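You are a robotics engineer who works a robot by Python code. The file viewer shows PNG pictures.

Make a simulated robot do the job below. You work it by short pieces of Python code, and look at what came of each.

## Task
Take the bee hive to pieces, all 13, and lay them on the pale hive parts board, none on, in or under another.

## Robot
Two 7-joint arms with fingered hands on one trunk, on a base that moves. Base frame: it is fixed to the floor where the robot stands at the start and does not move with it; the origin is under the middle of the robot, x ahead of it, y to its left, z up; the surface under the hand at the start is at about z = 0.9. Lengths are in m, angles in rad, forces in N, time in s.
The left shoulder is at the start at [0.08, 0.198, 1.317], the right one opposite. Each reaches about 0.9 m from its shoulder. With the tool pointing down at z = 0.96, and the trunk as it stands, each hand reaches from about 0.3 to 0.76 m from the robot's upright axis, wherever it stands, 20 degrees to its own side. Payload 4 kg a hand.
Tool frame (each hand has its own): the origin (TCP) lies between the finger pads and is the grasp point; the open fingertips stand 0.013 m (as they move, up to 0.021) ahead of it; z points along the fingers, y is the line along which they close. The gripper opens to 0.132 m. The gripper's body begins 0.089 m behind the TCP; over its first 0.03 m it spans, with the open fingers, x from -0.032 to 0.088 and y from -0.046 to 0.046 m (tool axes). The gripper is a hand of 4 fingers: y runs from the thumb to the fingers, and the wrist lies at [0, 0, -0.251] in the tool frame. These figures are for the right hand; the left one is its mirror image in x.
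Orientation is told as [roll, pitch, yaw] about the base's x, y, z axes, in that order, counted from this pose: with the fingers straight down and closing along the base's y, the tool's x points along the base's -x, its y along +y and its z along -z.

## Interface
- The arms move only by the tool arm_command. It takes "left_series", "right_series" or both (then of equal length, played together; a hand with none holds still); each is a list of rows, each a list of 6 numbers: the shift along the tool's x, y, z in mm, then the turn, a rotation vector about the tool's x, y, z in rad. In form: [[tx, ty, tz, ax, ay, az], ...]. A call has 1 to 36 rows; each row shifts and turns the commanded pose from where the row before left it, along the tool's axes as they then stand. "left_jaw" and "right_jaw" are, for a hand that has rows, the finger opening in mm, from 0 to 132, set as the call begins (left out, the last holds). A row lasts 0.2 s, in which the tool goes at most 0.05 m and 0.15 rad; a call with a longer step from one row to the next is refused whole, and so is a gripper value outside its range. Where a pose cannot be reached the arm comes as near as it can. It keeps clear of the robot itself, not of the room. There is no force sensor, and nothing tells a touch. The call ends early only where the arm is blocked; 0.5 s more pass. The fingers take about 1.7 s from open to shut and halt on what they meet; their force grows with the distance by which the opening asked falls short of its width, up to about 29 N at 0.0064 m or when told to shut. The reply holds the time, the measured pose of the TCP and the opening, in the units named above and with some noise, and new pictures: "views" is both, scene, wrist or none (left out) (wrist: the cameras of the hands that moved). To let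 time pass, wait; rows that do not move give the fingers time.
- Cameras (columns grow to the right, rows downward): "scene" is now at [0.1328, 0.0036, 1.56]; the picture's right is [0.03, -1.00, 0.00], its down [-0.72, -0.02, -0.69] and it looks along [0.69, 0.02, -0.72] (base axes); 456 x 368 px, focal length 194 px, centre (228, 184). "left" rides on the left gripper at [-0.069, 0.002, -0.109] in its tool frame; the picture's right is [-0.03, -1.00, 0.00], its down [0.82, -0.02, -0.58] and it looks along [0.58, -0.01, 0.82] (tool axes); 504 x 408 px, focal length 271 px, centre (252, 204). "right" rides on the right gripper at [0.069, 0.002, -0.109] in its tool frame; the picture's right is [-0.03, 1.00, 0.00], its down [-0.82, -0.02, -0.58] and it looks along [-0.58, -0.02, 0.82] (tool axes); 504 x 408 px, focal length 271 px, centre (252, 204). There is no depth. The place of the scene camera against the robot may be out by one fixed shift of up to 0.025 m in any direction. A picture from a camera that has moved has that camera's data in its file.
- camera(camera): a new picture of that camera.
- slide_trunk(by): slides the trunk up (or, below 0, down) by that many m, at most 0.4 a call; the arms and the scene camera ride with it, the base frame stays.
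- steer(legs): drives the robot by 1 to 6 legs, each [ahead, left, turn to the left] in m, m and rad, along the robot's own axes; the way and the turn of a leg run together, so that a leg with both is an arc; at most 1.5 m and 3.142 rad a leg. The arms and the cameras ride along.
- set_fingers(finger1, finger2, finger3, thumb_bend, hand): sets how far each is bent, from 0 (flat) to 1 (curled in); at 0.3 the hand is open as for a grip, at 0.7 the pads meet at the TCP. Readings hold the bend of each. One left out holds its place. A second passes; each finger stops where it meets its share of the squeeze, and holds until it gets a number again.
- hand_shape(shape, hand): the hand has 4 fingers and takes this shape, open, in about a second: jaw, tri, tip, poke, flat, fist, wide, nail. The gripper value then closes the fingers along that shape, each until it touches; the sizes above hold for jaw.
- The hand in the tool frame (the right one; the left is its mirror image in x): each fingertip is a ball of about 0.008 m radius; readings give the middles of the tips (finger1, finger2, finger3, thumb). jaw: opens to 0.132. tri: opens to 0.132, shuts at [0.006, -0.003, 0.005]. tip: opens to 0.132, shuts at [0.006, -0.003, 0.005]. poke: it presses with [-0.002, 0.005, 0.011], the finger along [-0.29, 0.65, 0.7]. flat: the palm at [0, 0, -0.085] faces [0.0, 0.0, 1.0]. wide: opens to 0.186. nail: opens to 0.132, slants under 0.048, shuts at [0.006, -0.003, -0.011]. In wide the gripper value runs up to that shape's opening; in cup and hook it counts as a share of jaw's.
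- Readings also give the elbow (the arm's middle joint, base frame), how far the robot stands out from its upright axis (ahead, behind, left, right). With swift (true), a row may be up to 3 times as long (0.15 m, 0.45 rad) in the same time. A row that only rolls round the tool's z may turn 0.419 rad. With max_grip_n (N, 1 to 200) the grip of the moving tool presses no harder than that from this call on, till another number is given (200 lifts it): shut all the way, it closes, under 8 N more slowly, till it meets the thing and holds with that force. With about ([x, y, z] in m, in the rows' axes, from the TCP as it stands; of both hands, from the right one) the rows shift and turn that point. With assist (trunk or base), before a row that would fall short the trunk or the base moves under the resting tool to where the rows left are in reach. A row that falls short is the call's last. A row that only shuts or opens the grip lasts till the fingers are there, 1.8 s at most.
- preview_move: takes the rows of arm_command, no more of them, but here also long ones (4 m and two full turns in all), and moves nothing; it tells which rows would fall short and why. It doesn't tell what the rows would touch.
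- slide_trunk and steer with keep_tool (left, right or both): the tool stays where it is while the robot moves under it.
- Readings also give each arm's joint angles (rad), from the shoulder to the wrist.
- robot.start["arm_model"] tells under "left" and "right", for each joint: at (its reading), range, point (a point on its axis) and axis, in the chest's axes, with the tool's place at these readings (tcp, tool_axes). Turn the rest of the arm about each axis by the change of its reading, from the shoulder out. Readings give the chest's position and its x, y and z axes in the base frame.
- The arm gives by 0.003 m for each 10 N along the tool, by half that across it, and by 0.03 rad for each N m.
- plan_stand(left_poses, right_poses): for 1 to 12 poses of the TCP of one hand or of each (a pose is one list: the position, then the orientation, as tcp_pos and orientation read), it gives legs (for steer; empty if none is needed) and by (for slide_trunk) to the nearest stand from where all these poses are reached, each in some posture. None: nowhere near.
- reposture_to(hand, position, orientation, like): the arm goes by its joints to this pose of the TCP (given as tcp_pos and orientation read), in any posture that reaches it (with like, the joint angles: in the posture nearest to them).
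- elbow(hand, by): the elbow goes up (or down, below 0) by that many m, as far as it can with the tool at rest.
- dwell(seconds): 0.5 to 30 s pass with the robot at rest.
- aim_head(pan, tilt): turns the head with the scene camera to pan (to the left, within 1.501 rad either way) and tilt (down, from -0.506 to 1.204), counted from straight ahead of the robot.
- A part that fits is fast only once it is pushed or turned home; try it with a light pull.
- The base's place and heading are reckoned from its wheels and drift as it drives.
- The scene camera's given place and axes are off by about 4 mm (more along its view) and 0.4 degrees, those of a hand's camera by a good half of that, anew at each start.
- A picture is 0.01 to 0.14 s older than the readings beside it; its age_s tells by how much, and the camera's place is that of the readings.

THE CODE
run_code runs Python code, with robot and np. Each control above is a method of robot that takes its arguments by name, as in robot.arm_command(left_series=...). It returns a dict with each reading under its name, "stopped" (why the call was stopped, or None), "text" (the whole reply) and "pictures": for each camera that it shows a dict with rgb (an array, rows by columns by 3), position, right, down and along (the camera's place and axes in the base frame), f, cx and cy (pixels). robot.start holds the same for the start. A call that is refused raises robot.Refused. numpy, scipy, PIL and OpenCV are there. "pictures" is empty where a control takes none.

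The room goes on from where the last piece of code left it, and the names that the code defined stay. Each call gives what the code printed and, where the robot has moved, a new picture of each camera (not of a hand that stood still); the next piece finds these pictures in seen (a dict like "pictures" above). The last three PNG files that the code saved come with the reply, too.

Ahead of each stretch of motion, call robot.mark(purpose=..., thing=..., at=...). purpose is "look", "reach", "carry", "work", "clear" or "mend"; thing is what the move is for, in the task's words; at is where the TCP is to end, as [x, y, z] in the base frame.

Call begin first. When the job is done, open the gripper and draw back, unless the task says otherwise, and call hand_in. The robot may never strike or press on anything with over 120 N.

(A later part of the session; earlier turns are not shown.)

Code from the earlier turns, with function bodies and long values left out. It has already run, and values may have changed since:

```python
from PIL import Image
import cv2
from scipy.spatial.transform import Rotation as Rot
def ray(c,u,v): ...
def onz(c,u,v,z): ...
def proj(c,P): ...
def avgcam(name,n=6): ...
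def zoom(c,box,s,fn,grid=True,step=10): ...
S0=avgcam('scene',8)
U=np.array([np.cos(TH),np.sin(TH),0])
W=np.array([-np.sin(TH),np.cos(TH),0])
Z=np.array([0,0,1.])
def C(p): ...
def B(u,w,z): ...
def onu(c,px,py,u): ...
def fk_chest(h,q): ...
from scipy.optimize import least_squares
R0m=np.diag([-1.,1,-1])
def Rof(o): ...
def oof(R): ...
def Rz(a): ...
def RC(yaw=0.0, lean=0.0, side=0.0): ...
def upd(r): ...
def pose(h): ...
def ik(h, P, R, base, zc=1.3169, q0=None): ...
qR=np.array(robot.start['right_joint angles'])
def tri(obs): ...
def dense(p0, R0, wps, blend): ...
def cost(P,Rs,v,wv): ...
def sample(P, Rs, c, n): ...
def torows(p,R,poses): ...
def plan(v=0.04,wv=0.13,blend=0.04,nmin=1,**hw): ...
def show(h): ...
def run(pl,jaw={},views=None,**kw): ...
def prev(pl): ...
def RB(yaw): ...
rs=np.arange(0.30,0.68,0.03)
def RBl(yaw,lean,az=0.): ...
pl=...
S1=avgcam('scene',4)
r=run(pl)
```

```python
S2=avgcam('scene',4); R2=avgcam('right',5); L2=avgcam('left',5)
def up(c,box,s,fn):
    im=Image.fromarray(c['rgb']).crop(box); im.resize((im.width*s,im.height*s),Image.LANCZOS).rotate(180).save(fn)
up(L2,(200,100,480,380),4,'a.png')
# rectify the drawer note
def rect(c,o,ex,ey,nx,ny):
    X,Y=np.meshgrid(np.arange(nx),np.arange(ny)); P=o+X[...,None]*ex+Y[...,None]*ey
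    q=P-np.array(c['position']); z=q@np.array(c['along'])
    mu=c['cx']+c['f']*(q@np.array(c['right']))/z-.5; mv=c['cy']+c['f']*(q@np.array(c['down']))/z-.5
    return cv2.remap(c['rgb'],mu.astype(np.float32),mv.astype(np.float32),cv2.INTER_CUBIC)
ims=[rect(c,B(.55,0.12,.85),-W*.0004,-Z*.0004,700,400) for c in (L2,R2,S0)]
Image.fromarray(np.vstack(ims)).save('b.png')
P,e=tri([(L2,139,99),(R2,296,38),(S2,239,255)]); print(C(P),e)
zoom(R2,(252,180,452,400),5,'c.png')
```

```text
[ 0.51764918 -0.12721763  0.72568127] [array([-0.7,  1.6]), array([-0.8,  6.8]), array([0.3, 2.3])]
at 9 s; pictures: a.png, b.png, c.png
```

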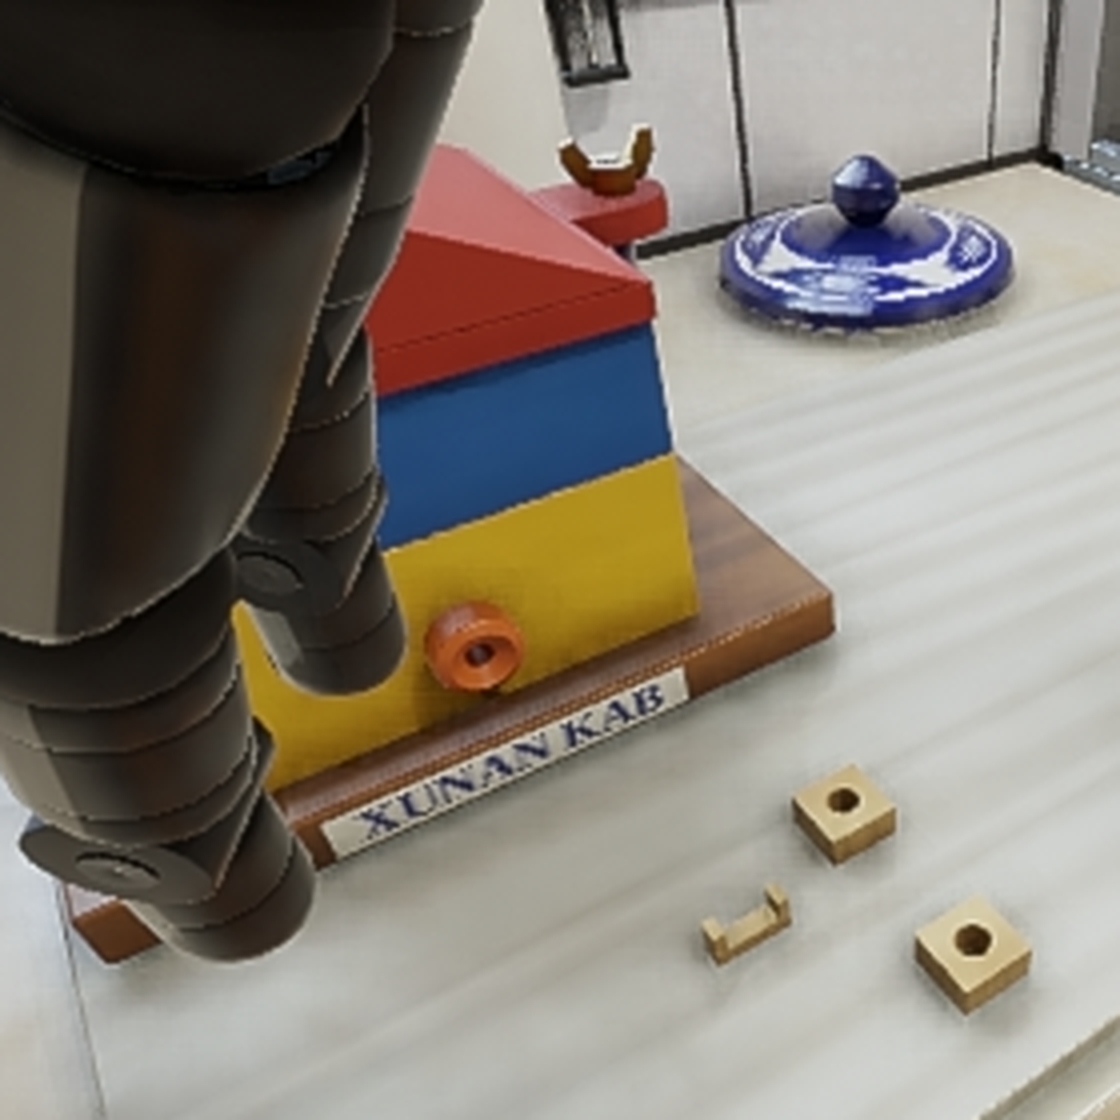

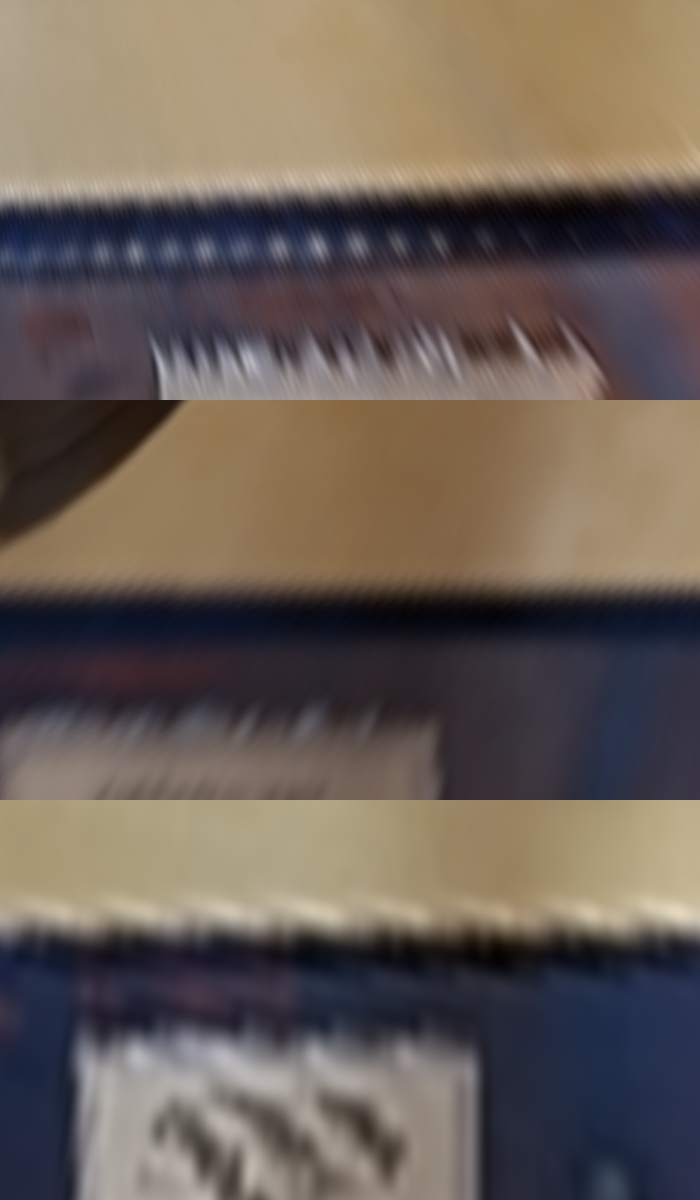

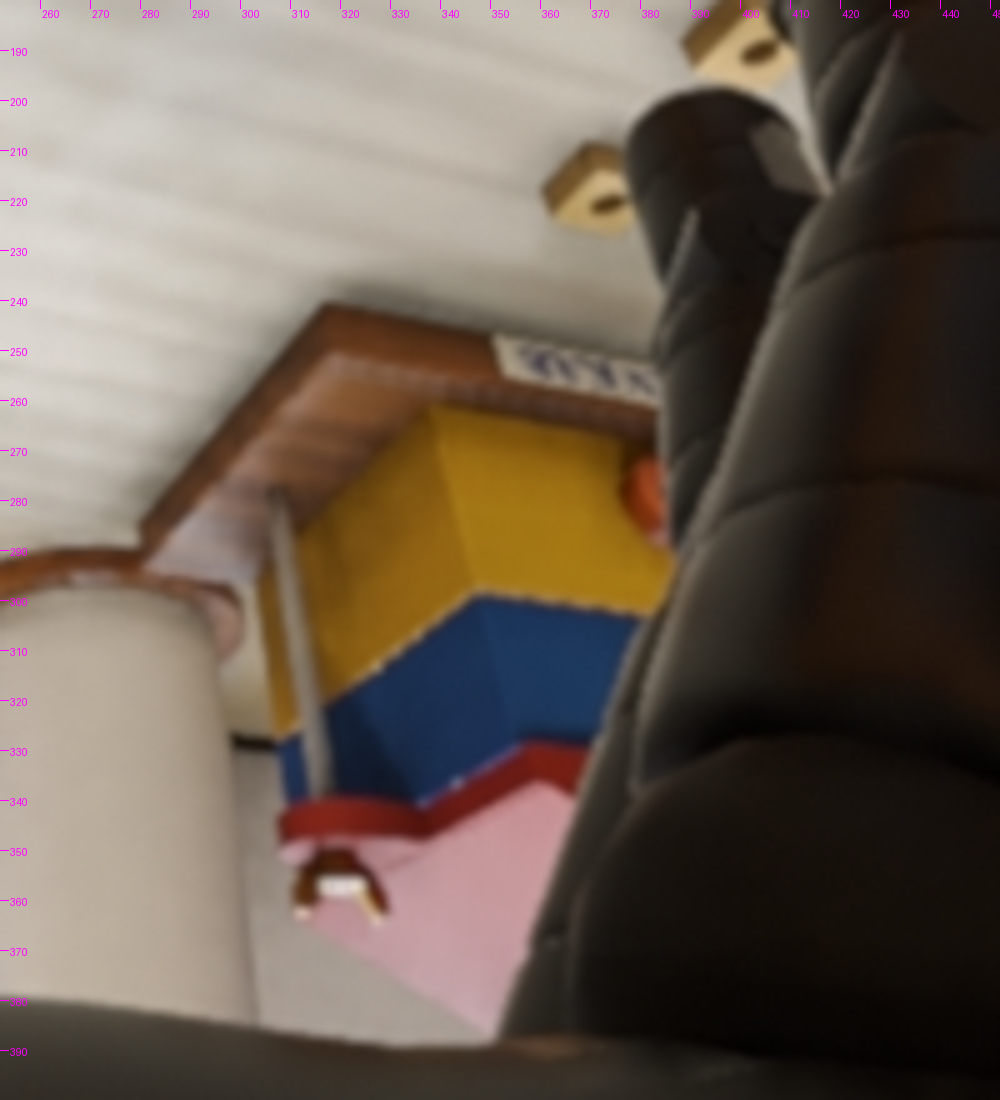

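```python
ims=[rect(c,B(.55,0.11,.78),-W*.0003,-Z*.0003,800,500) for c in (R2,S0,S1,S2)]
Image.fromarray(np.vstack([np.hstack(ims[:2]),np.hstack(ims[2:])])).save('b.png')
up(R2,(300,45,420,115),9,'a.png')
zoom(L2,(200,110,480,360),4,'c.png')
```

```text
at 9 s; pictures: b.png, a.png, c.png
```

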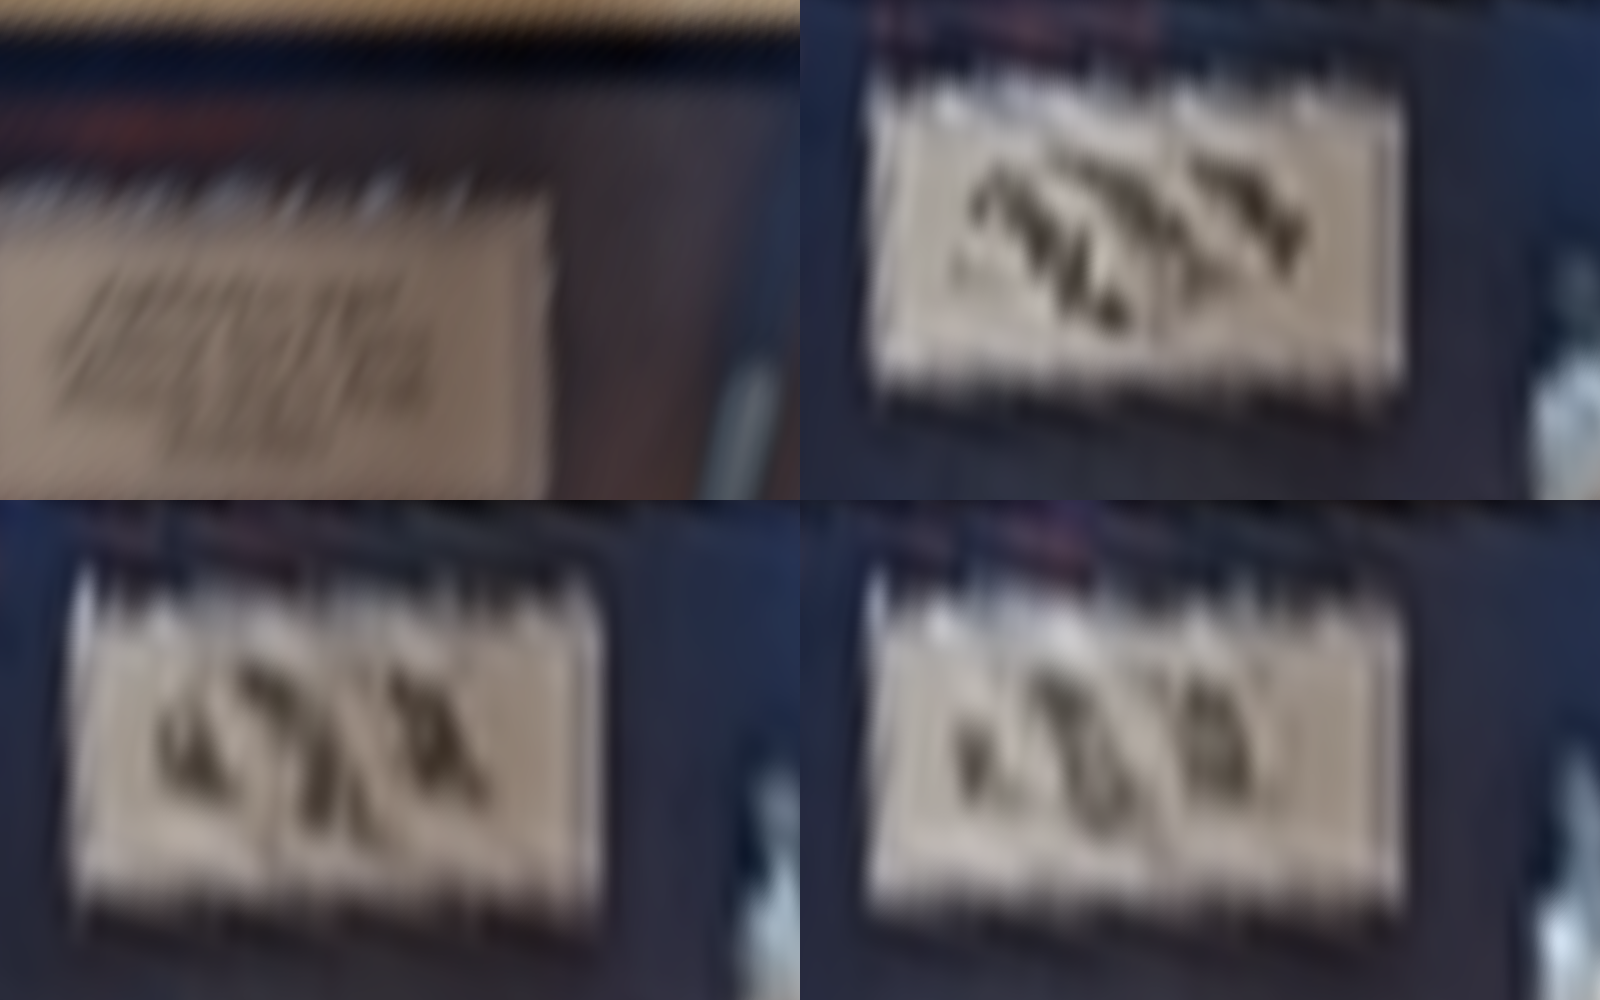

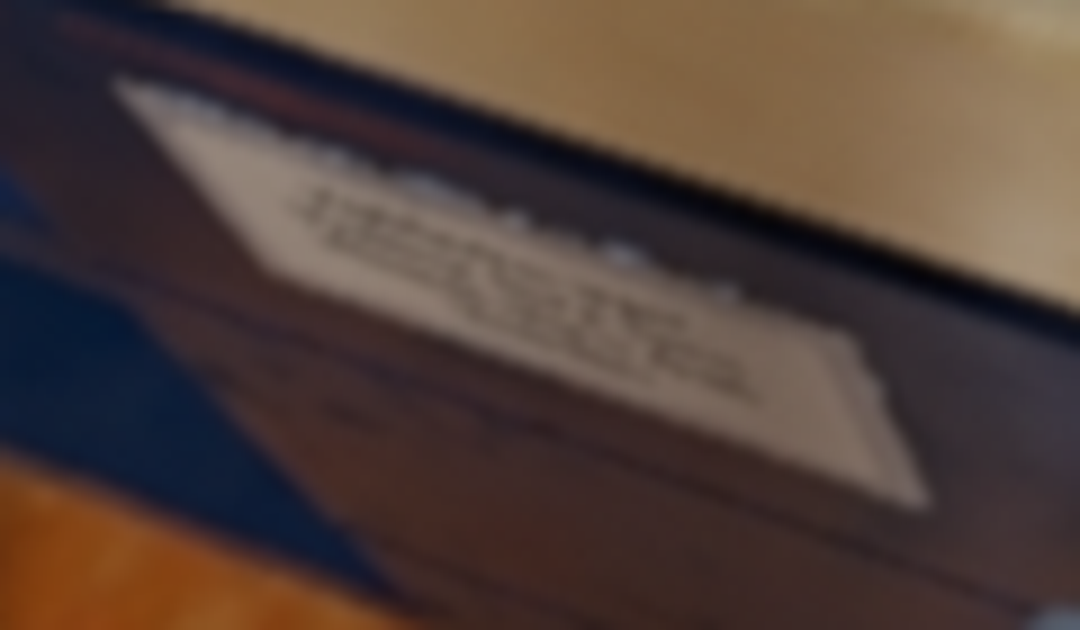

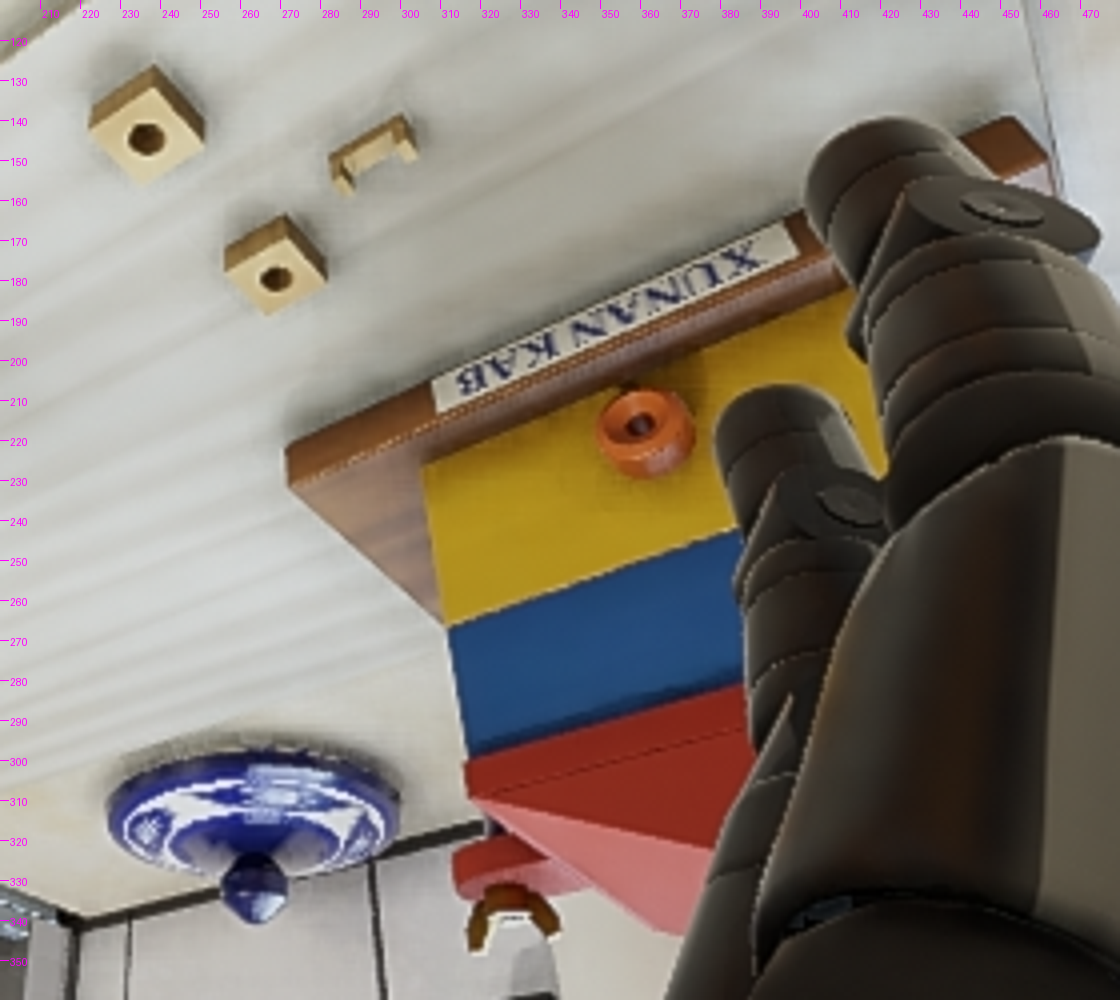

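```python
pts=dict(A=((269,179.5),(373.7,220.5)),Bk=((236.5,144.7),(403.7,190.3)),bFRb=((271.3,222),(317.5,240.5)),bFRt=((272,231),(319,251)),yFRb=((305.3,226.3),(337.5,260.5)),yFRt=((311.7,266.3),(347.5,298.5)),rFRb=((316,300.5),(357,328.5)),rFRt=((317.3,309.3),(359,336)),nut=((327.5,339),(320.2,357)),lab=((307.7,205),(350.5,246.5)))
for n,(a,b) in pts.items():
    P,e=tri([(L2,*a),(R2,*b)]); print(n,C(P).round(4),e,proj(S0,P).round(1))
print(L2['position'],R2['position'])
```

```text
A [0.6658 0.0526 0.9272] [array([-0.4, -0.9]), array([-0.3,  0.8])] [194.2 199. ]
Bk [0.5957 0.0518 0.9269] [array([-0.6, -1.2]), array([-0.5,  1. ])] [194.7 212.5]
bFRb [ 7.528e-01 -4.000e-04  9.183e-01] [array([-0.3, -0.7]), array([-0.2,  0.6])] [205.8 184.4]
bFRt [ 7.539e-01 -3.000e-04  9.382e-01] [array([0.1, 0.2]), array([ 0. , -0.2])] [205.4 181.2]
yFRb [0.774  0.0488 0.9378] [array([-0.1, -0.3]), array([-0.1,  0.3])] [194.4 179.2]
yFRt [0.7729 0.0489 1.0104] [array([0. , 0.2]), array([ 0. , -0.2])] [192.2 167.3]
rFRb [0.7687 0.0487 1.0602] [array([-0. , -0.1]), array([0. , 0.1])] [190.7 158.8]
rFRt [0.7685 0.0486 1.0712] [array([-0.1, -0.2]), array([0. , 0.2])] [190.3 156.7]
nut [0.8473 0.0234 1.0821] [array([0.1, 0.4]), array([-0. , -0.3])] [195.8 142.9]
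lab [0.7515 0.0676 0.9184] [array([-0.3, -0.7]), array([-0.2,  0.6])] [190.8 186.1]
[0.4212 0.2512 1.2063] [ 0.4384 -0.1712  1.2037]
at 9 s; pictures: none, as the robot has not moved
```

```python
zoom(S1,(20,70,160,210),7,'a.png')
zoom(S0,(10,50,150,190),7,'b.png')
```

```text
at 9 s; pictures: a.png, b.png
```

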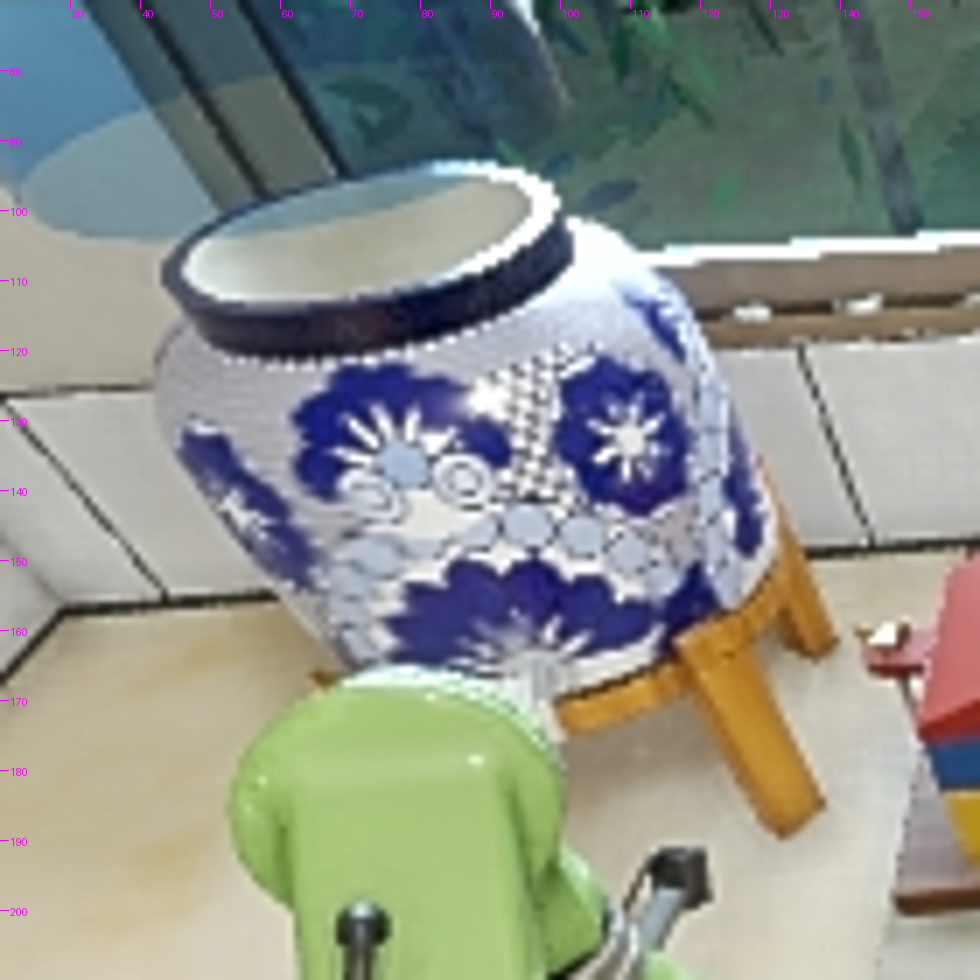

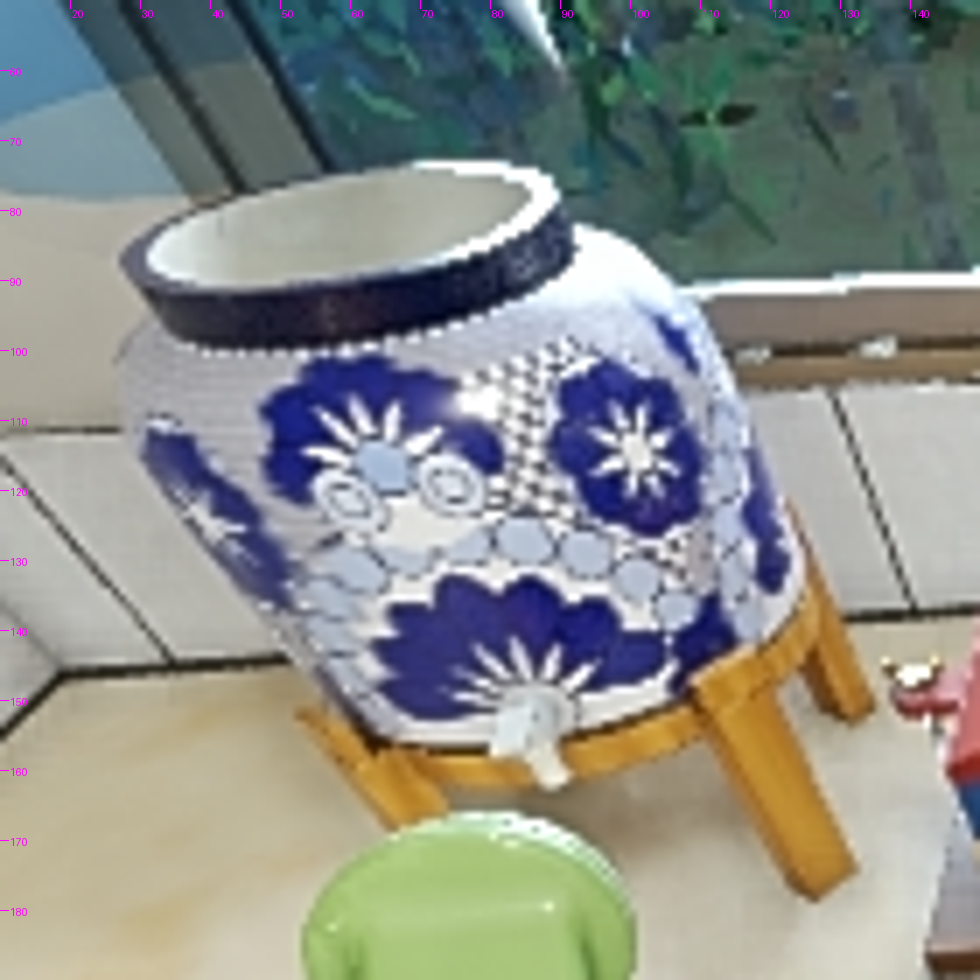

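```python
def sh(c,d): c=dict(c); c['position']=np.array(c['position'])+d; return c
dS=B(-0.008,-0.010,0.005)
S0c,S1c=sh(S0,dS),sh(S1,dS)
for n,(a,b) in dict(foot=((126.5,178),(132,189.5)),foot2=((132,153),(136,164)),blue=((65,116.5),(77,136.5)),flower=((100.5,114),(110,132.5)),tap=((89,161),(97,173)),legtop=((108.5,147.5),(116,161.5)),legL=((52,151.5),(64,167))).items():
    P,e=tri([(S0c,*a),(S1c,*b)]); print(n,C(P).round(3),e,C(onz(S0c,*a,.912)).round(3))
```

```text
foot [0.822 0.352 0.937] [array([-0.3,  0.1]), array([ 0.2, -0.1])] [0.85  0.366 0.912]
foot2 [1.054 0.384 0.909] [array([-0.4,  0.1]), array([ 0.4, -0.1])] [1.051 0.38  0.912]
blue [0.819 0.442 1.246] [array([-0.4,  0.1]), array([ 0.4, -0.1])] [1.55  0.932 0.912]
flower [0.866 0.347 1.227] [array([ 0.1, -0. ]), array([-0.1,  0. ])] [1.555 0.697 0.912]
tap [0.924 0.53  0.976] [array([0., 0.]), array([-0., -0.])] [1.01  0.59  0.912]
legtop [0.88 0.39 1.07] [array([-0.,  0.]), array([ 0., -0.])] [1.122 0.523 0.912]
legL [0.814 0.56  1.115] [array([-0.2,  0.1]), array([ 0.2, -0.1])] [1.125 0.824 0.912]
at 9 s; pictures: none, as the robot has not moved
```

```python
robot.mark(purpose='reach',thing='bee hive wing nuts',at=list(B(.74,-.03,1.11)))
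r=upd(robot.steer(legs=[[0.207,0.115,0.162]])); print(r['text'])
CMD={h:pose(h) for h in ('left','right')}
for h in CMD: show(h)
```

```text
time_s: 11.1
left_tcp_pos: [0.6559, 0.4174, 1.1108]
left_orientation: [0.002, 0.197, 2.808]
left_finger_gap: 0.1318
left_shape: jaw
left_bend: [0.3, 0.3, 0.3, 0.3]
left_fingertips: [[-0.0184, 0.073, 0.0051], [0.0184, 0.0749, 0.005], [0.0173, -0.0736, 0.0044], [-0.0179, -0.0746, 0.0048]]
left_joint angles: [0.093, -0.305, 1.337, 1.204, 1.438, -2.882, -0.778]
left_elbow: [0.3488, 0.3672, 1.2038]
right_tcp_pos: [0.7292, 0.0867, 1.1096]
right_orientation: [0.005, -0.198, 0.66]
right_finger_gap: 0.1319
right_shape: jaw
right_bend: [0.3, 0.3, 0.3, 0.3]
right_fingertips: [[0.0182, 0.074, 0.0053], [-0.0189, 0.0736, 0.005], [-0.018, -0.0747, 0.0057], [0.0178, -0.0744, 0.0051]]
right_joint angles: [-0.106, -0.251, 1.372, 1.063, 1.197, -2.655, -0.812]
right_elbow: [0.4257, -0.0189, 1.2134]
trunk travel left (down, up): [-0.825, 0.015]
robot x, y, heading: [0.1909, 0.1327, 0.161]
stands out: [0.586, 0.275, 0.297, 0.275]
chest position: [0.2003, 0.1329, 1.4145]
chest axes: [[0.987, 0.1608, -0.0037], [-0.1608, 0.987, -0.001], [0.0035, 0.0016, 1.0]]
head pan, tilt: [0.026, 0.803]
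left uwz [0.7146 0.3061 1.1108] err [0. 0. 0.] [0. 0. 0.] gap 0.1318 q [ 0.09 -0.3   1.34  1.2   1.44 -2.88 -0.78]
right uwz [ 0.7336 -0.032   1.1096] err [0. 0. 0.] [0. 0. 0.] gap 0.1319 q [-0.11 -0.25  1.37  1.06  1.2  -2.66 -0.81]
at 11 s; pictures: scene, right, left
```

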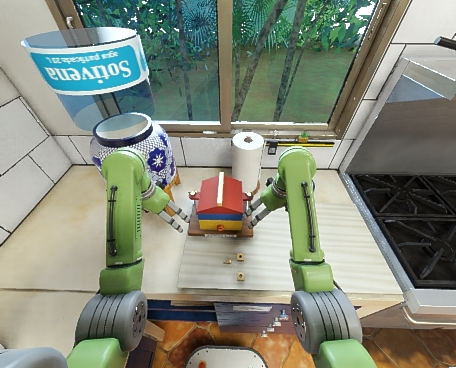

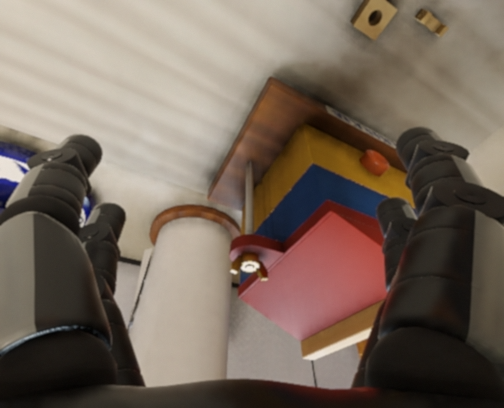

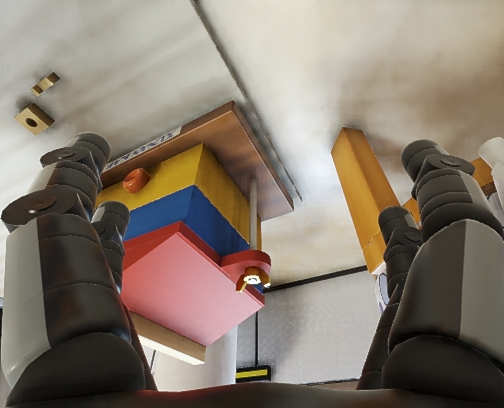

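```python
S3=avgcam('scene',5); R3=avgcam('right',5); L3=avgcam('left',5)
zoom(R3,(200,60,420,380),4,'a.png')
zoom(L3,(90,80,320,380),4,'b.png')
zoom(S3,(170,160,270,300),9,'c.png')
```

```text
at 11 s; pictures: a.png, b.png, c.png
```

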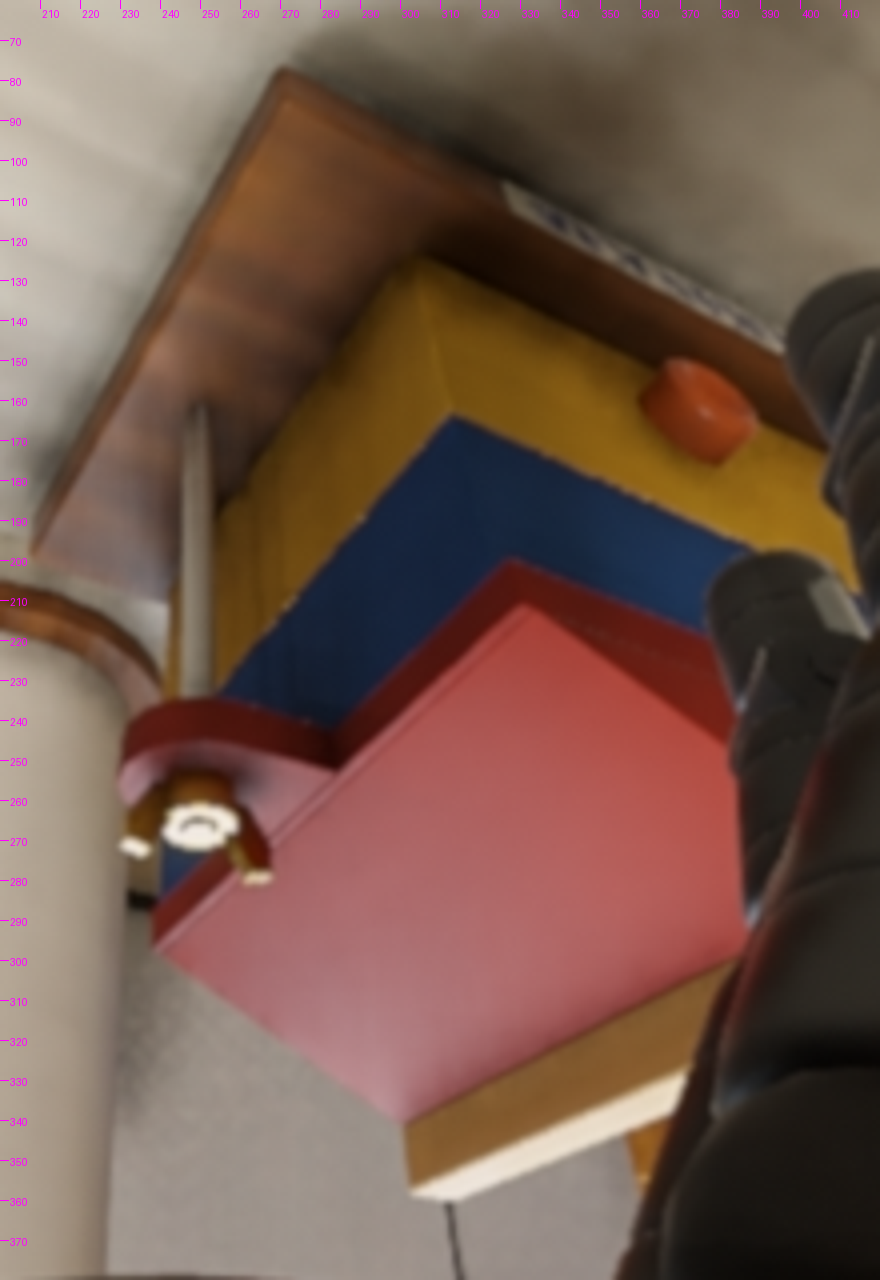

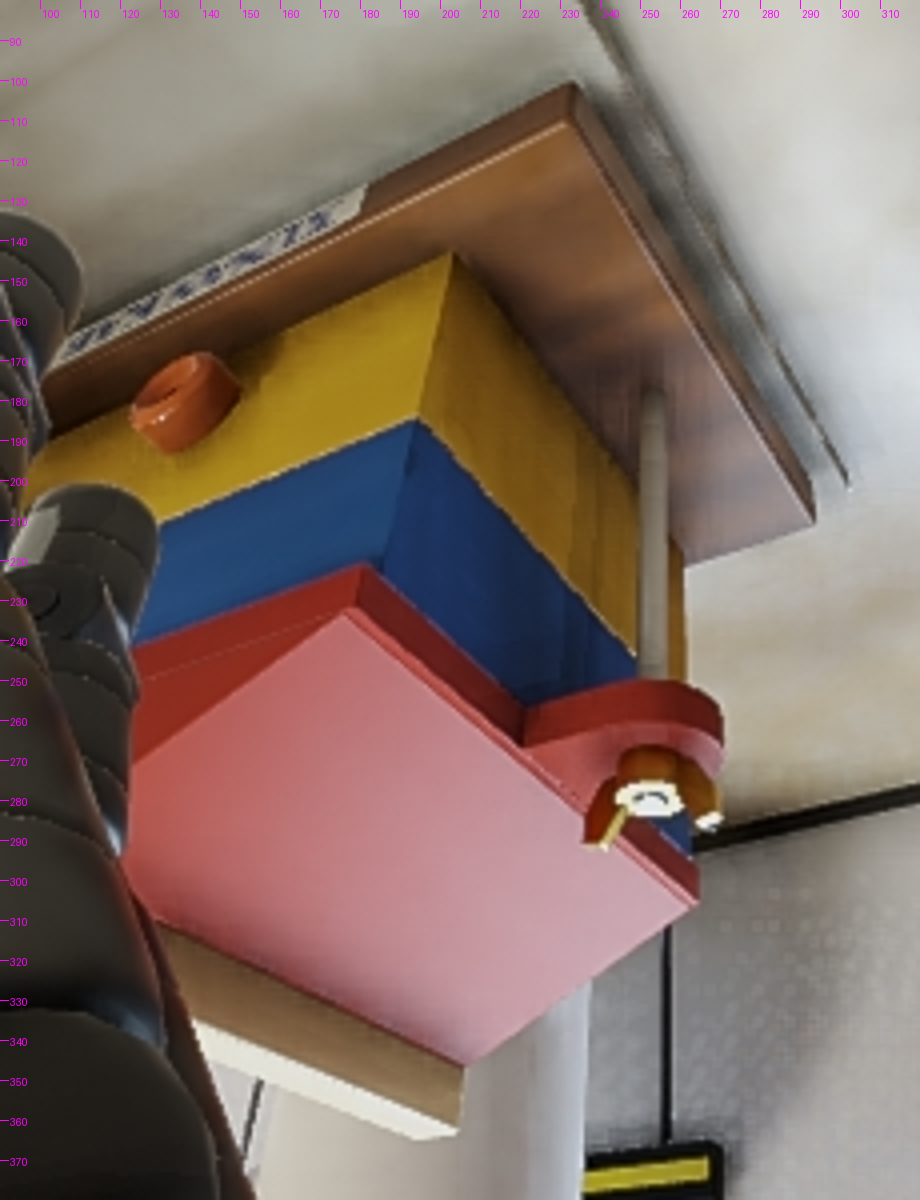

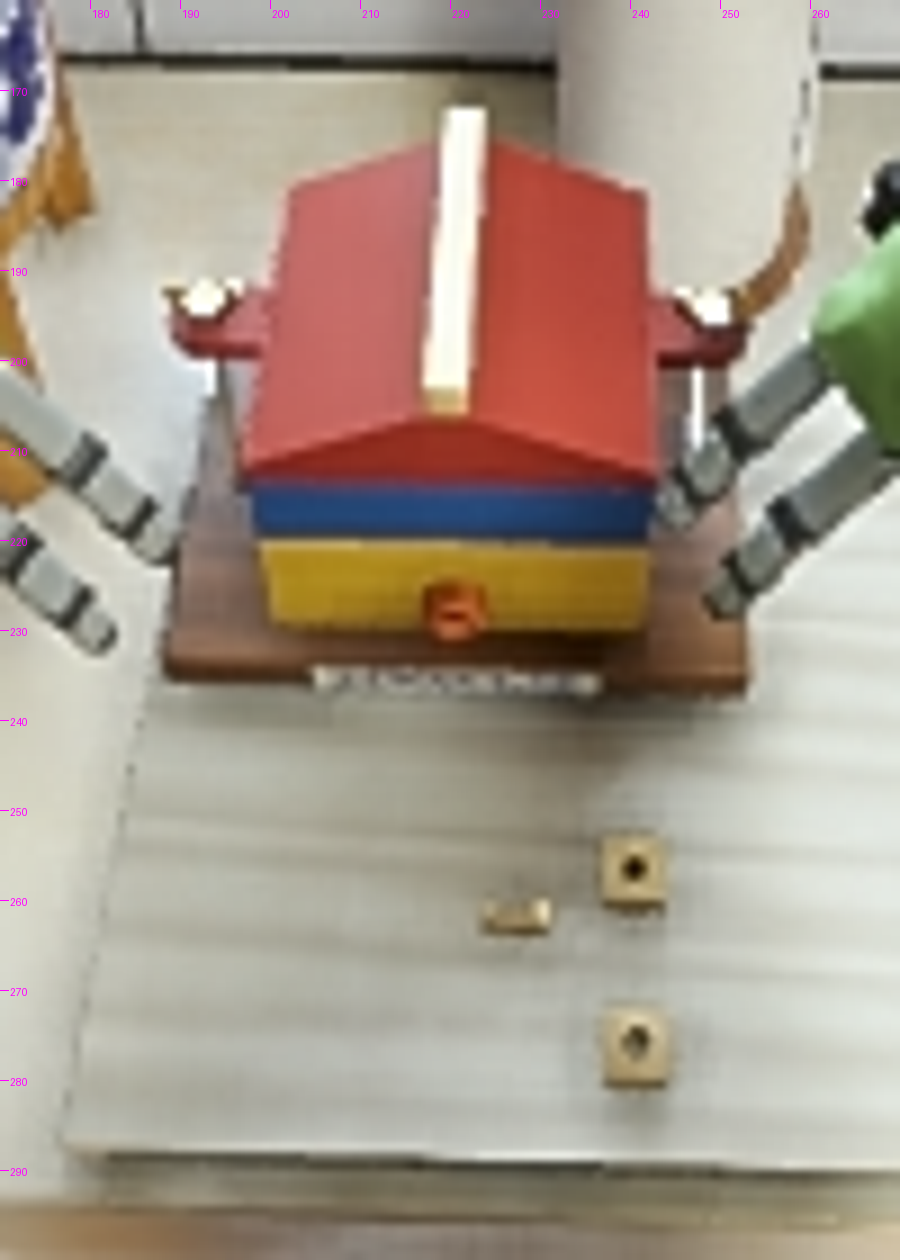

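```python
def avgcam(name,n=5):
    cs=[robot.camera(camera=name)['pictures'][name] for i in range(n)]
    c=dict(cs[-1]); c['rgb']=np.clip(np.mean([x['rgb'].astype(float) for x in cs],0),0,255).astype(np.uint8)
    for k in ('position','right','down','along'): c[k]=np.mean([x[k] for x in cs],0)
    c['name']=name; return c
S3=avgcam('scene',6); R3=avgcam('right',8); L3=avgcam('left',8)
for c,n in ((S0,'scene'),(S2,'scene'),(L2,'left'),(R2,'right')): c['name']=n
def corr(c,m,pl=None):
    A=np.array([c['right'],c['down'],c['along']]).T
    u_,s_,vt=np.linalg.svd(A); A=u_@vt
    p=np.array(c['position'])+A@m[:3]; A=A@Rot.from_rotvec(m[3:6]).as_matrix()
    if pl is not None: p=Rz(pl[2])@(p-B(.8,.1,0))+B(.8,.1,0)+np.array([pl[0],pl[1],0]); A=Rz(pl[2])@A
    d=dict(c); d.update(position=p,right=A[:,0],down=A[:,1],along=A[:,2]); return d
par0=dict(uc=.85,wc=.135,a=0,bx=.1,by=.135,z0=.915,z1=.935,hx=.08,hy=.085,z2=1.01,z3=1.06,rx=.083,ry=.087,z4=1.07,z5=1.105,z6=1.125,hw=.006,hl=.083,ny=.113,zn=1.082,Au=.666,Aw=.053,Az=.927,Bu=.596,Bw=.052,ly=.068)
def HP(p,x,y,z): return B(p['uc'],p['wc'],z)+Rz(p['a'])@(x*U+y*W)
OBS=[]
def ob(c,old,*L):
    for f,u,v in L: OBS.append((c,old,f,u,v))
ob(R3,0,('-bx,-by,z0',270.75,76.5),('-bx,-by,z1',271.75,83.5),('bx,-by,z1',207.75,198.25),('-hx,-hy,z1',304.25,123.5),('-hx,-hy,z2',313.5,163),('-rx,-ry,z3',328.5,199.25),('-rx,-ry,z4',331,210.75),('rx,-ry,z4',238.25,297),('hl,-hw,z5',300.75,341.25),('hl,-hw,z6',302.75,358),('hl,hw,z6',312.5,360.75),('0,-ny,zn',250,266.5),('-bx,-ly,z0',325.75,105),('A',375,18))
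ob(L3,0,('-bx,by,z0',233.25,100.75),('-bx,by,z1',232,110),('bx,by,z1',293.75,210.25),('-hx,hy,z1',203.25,143),('-hx,hy,z2',194,184.75),('-rx,ry,z3',181.25,220.75),('-rx,ry,z4',178.25,232.25),('rx,ry,z4',264.75,305.75),('hl,hw,z5',206.25,347),('hl,hw,z6',204.75,363.25),('hl,-hw,z6',195,365.25),('0,ny,zn',252.25,279.5),('-bx,ly,z0',182,126),('A',32.5,121.5))
ob(S3,0,('-bx,by,z0',188.3,235.6),('-bx,-by,z0',253,237.2),('-hx,hy,z1',200.3,229.5),('-hx,-hy,z1',241.6,230.2),('-hx,hy,z2',198.5,219.7),('-hx,-hy,z2',242,220.6),('rx,ry,z4',202,180.7),('rx,-ry,z4',241.8,181.4),('-rx,-ry,z4',243,212.6),('-rx,ry,z4',196.9,211.6),('0,ny,zn',192.7,192.8),('0,-ny,zn',248.8,193.8),('A',240.4,256.3),('B',240.7,275.8),('hl,0,z6',221.5,171.8),('-hl,0,z6',219.5,203.1))
ob(L2,1,('A',269,179.5),('B',236.5,144.7),('-bx,-by,z0',271.3,222),('-bx,-by,z1',272,231),('-hx,-hy,z1',305.3,226.3),('-hx,-hy,z2',311.7,266.3),('-rx,-ry,z3',316,300.5),('-rx,-ry,z4',317.3,309.3),('0,-ny,zn',327.5,339),('-bx,-ly,z0',307.7,205),('-bx,ly,z0',395.7,165),('-bx,by,z0',453,138.5),('-bx,by,z1',462,149.5))
ob(R2,1,('A',373.7,220.5),('B',403.7,190.3),('-bx,-by,z0',317.5,240.5),('-bx,-by,z1',319,251),('-hx,-hy,z1',337.5,260.5),('-hx,-hy,z2',347.5,298.5),('-rx,-ry,z3',357,328.5),('-rx,-ry,z4',359,336),('0,-ny,zn',320.2,357),('-bx,-ly,z0',350.5,246.5),('bx,-by,z1',281,294))
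ob(S0,1,('A',192.2,198),('B',192.2,211.8),('-bx,by,z0',143,189.7),('-bx,-by,z0',204,183.7),('-hx,-hy,z1',192,178.8),('-hx,hy,z2',149.5,170),('-hx,-hy,z2',190.2,166.5),('0,-ny,zn',194,142),('0,ny,zn',140,146.3))
def PT(p,f):
    if callable(f): return f(p)
    if f in ('A','B'): return B(p[f+'u'],p[f+'w'],p['Az'])
    return HP(p,*eval(f,{},p))
def BA(verbose=True):
    global PAR,MNT,PLN
    ks=list(par0); n=len(ks)
    def un(x): return dict(zip(ks,x[:n])),dict(left=x[n:n+6],right=x[n+6:n+12],scene=x[n+12:n+18]),x[n+18:n+21]
    def res(x):
        p,m,pl=un(x); o=[]; cc={}
        for c,old,f,u,v in OBS:
            if id(c) not in cc: cc[id(c)]=corr(c,m[c['name']],pl if old else None)
            o+=list((proj(cc[id(c)],PT(p,f))-[u,v])/0.6)
        sg=np.r_[[.0015]*3,[.003]*3]
        return np.r_[o,m['left']/sg,m['right']/sg,m['scene']/np.r_[[.014]*3,[.005]*3],pl/[.01,.01,.01]]
    s=least_squares(res,np.r_[[par0[k] for k in ks],np.zeros(21)],loss='soft_l1',x_scale=0.01)
    PAR,MNT,PLN=un(s.x); sd=np.sqrt(np.diag(np.linalg.pinv(s.jac.T@s.jac)))
    if verbose:
        print({k:(round(PAR[k],4),round(sd[i]*1000,1)) for i,k in enumerate(ks)})
        for k in MNT: print(k,(MNT[k]*1000).round(1))
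        print(PLN.round(4)); r=res(s.x)[:2*len(OBS)].reshape(-1,2)*.6; print('rms',np.sqrt((r**2).mean()))
        for o,e in zip(OBS,r):
            if np.abs(e).max()>1.2: print(o[0]['name'],o[1:],e.round(1))
BA()
def K(c): return corr(c,MNT[c['name']])
```

```text
{'uc': (np.float64(0.8403), np.float64(2.2)), 'wc': (np.float64(0.1317), np.float64(1.6)), 'a': (np.float64(0.0005), np.float64(3.9)), 'bx': (np.float64(0.0914), np.float64(1.0)), 'by': (np.float64(0.1349), np.float64(1.0)), 'z0': (np.float64(0.9176), np.float64(3.3)), 'z1': (np.float64(0.9386), np.float64(3.1)), 'hx': (np.float64(0.0721), np.float64(0.9)), 'hy': (np.float64(0.0847), np.float64(0.7)), 'z2': (np.float64(1.01), np.float64(2.8)), 'z3': (np.float64(1.0614), np.float64(2.5)), 'rx': (np.float64(0.0791), np.float64(0.8)), 'ry': (np.float64(0.0858), np.float64(0.7)), 'z4': (np.float64(1.0732), np.float64(2.5)), 'z5': (np.float64(1.1082), np.float64(2.4)), 'z6': (np.float64(1.1256), np.float64(2.3)), 'hw': (np.float64(0.0066), np.float64(0.4)), 'hl': (np.float64(0.0815), np.float64(1.0)), 'ny': (np.float64(0.1112), np.float64(0.9)), 'zn': (np.float64(1.0839), np.float64(2.5)), 'Au': (np.float64(0.6627), np.float64(2.0)), 'Aw': (np.float64(0.0509), np.float64(1.8)), 'Az': (np.float64(0.9243), np.float64(3.3)), 'Bu': (np.float64(0.5915), np.float64(2.2)), 'Bw': (np.float64(0.0504), np.float64(1.9)), 'ly': (np.float64(0.0659), np.float64(0.8))}
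left [-0.8 -2.1 -1.4 -5.  -0.8  8.6]
right [-1.   2.1  1.2 -1.4 -4.6 -7.3]
scene [9.3 5.6 1.  3.3 1.4 0.6]
[-0.0061 -0.0015 -0.0012]
rms 0.5213286498129318
right (0, '-bx,-by,z1', 271.75, 83.5) [0.3 1.4]
right (0, 'bx,-by,z1', 207.75, 198.25) [-1.4  2.5]
right (0, '-hx,-hy,z1', 304.25, 123.5) [-1.1 -1.2]
left (0, 'bx,by,z1', 293.75, 210.25) [1.2 1.9]
right (1, 'bx,-by,z1', 281, 294) [-1.3 -0.2]
at 11 s; pictures: none, as the robot has not moved
```

```python
zoom(L3,(225,245,285,305),16,'a.png',step=5)
zoom(R3,(220,232,280,292),16,'b.png',step=5)
zoom(L2,(305,315,350,360),20,'c.png',step=5)
for c,l in ((L3,[(239.5,291.5),(267,285.25)]),(R3,[(233.75,271.75),(264,279.25)])):
    for z in (1.088,1.092,1.096):
        a,b=[C(onz(K(c),*x,z)) for x in l]; print(c['name'],z,((a+b)/2).round(4),np.linalg.norm(a-b).round(4),np.degrees(np.arctan2(*(a-b)[1::-1])).round(1))
print(C(PT(PAR,'0,ny,zn')),C(PT(PAR,'0,-ny,zn')))
```

```text
left 1.088 [0.8489 0.2391 1.088 ] 0.029 -91.0
left 1.092 [0.8415 0.2428 1.092 ] 0.028 -91.0
left 1.096 [0.8342 0.2466 1.096 ] 0.027 -91.0
right 1.088 [0.8487 0.0237 1.088 ] 0.0292 -89.4
right 1.092 [0.8421 0.0204 1.092 ] 0.0282 -89.4
right 1.096 [0.8355 0.0171 1.096 ] 0.0272 -89.4
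[0.84023617 0.24292076 1.08387997] [0.84034858 0.02054316 1.08387997]
at 11 s; pictures: a.png, b.png, c.png
```

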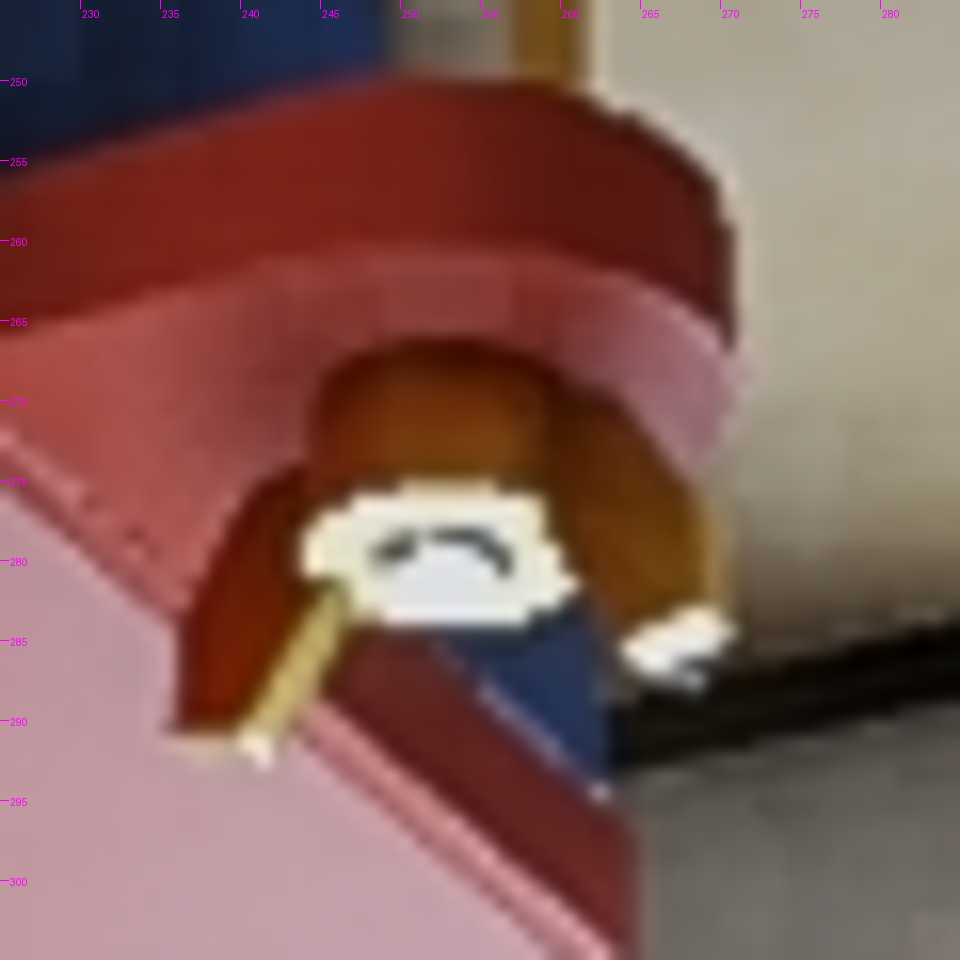

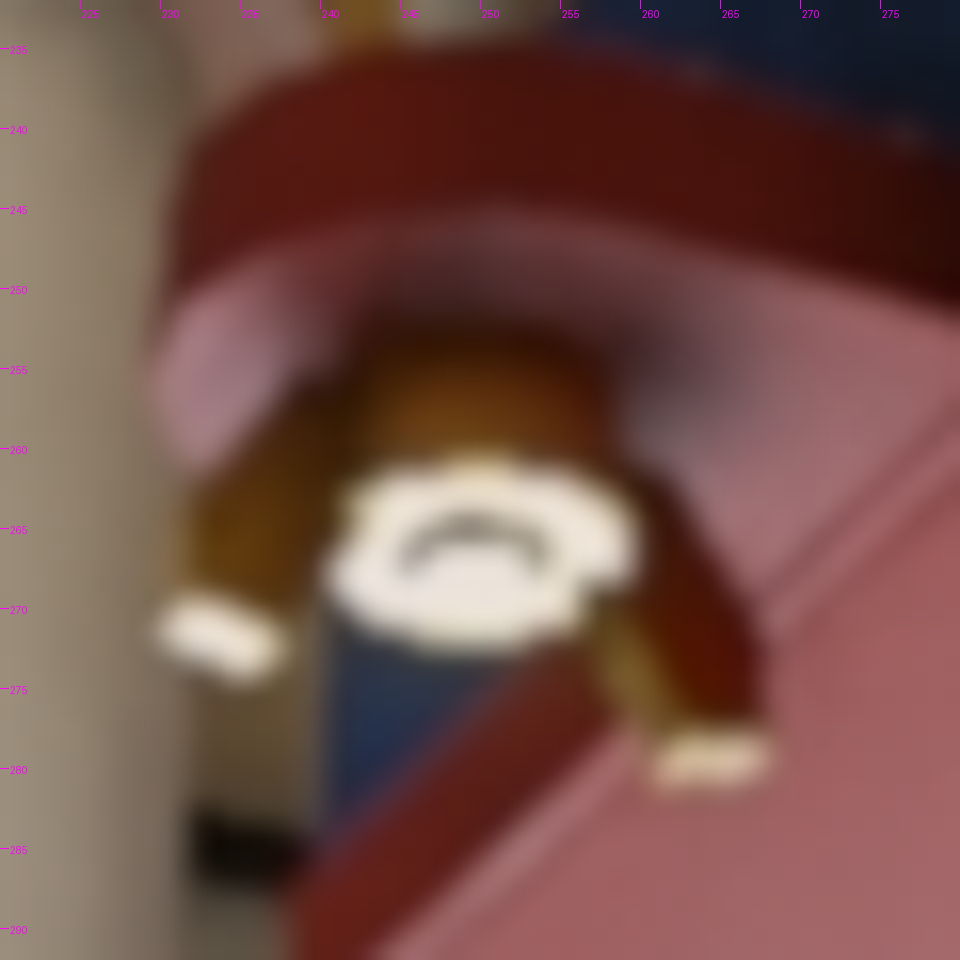

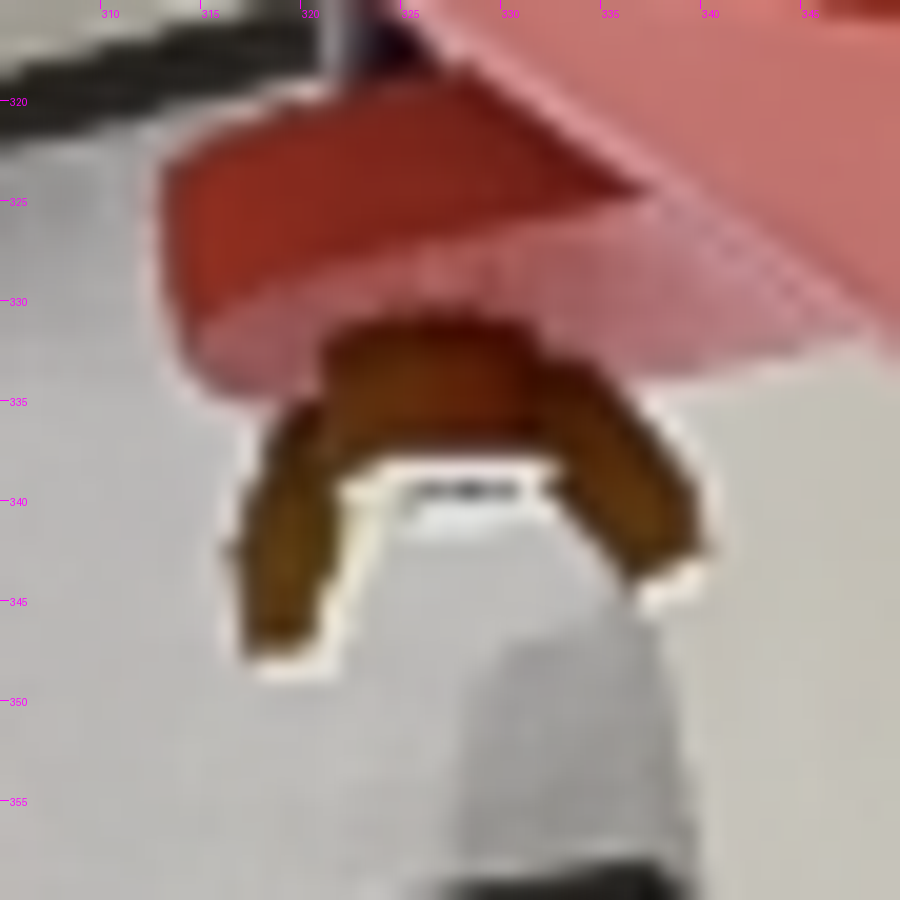

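```python
zoom(S3,(70,90,200,230),8,'a.png')
```

```text
at 11 s; pictures: a.png
```

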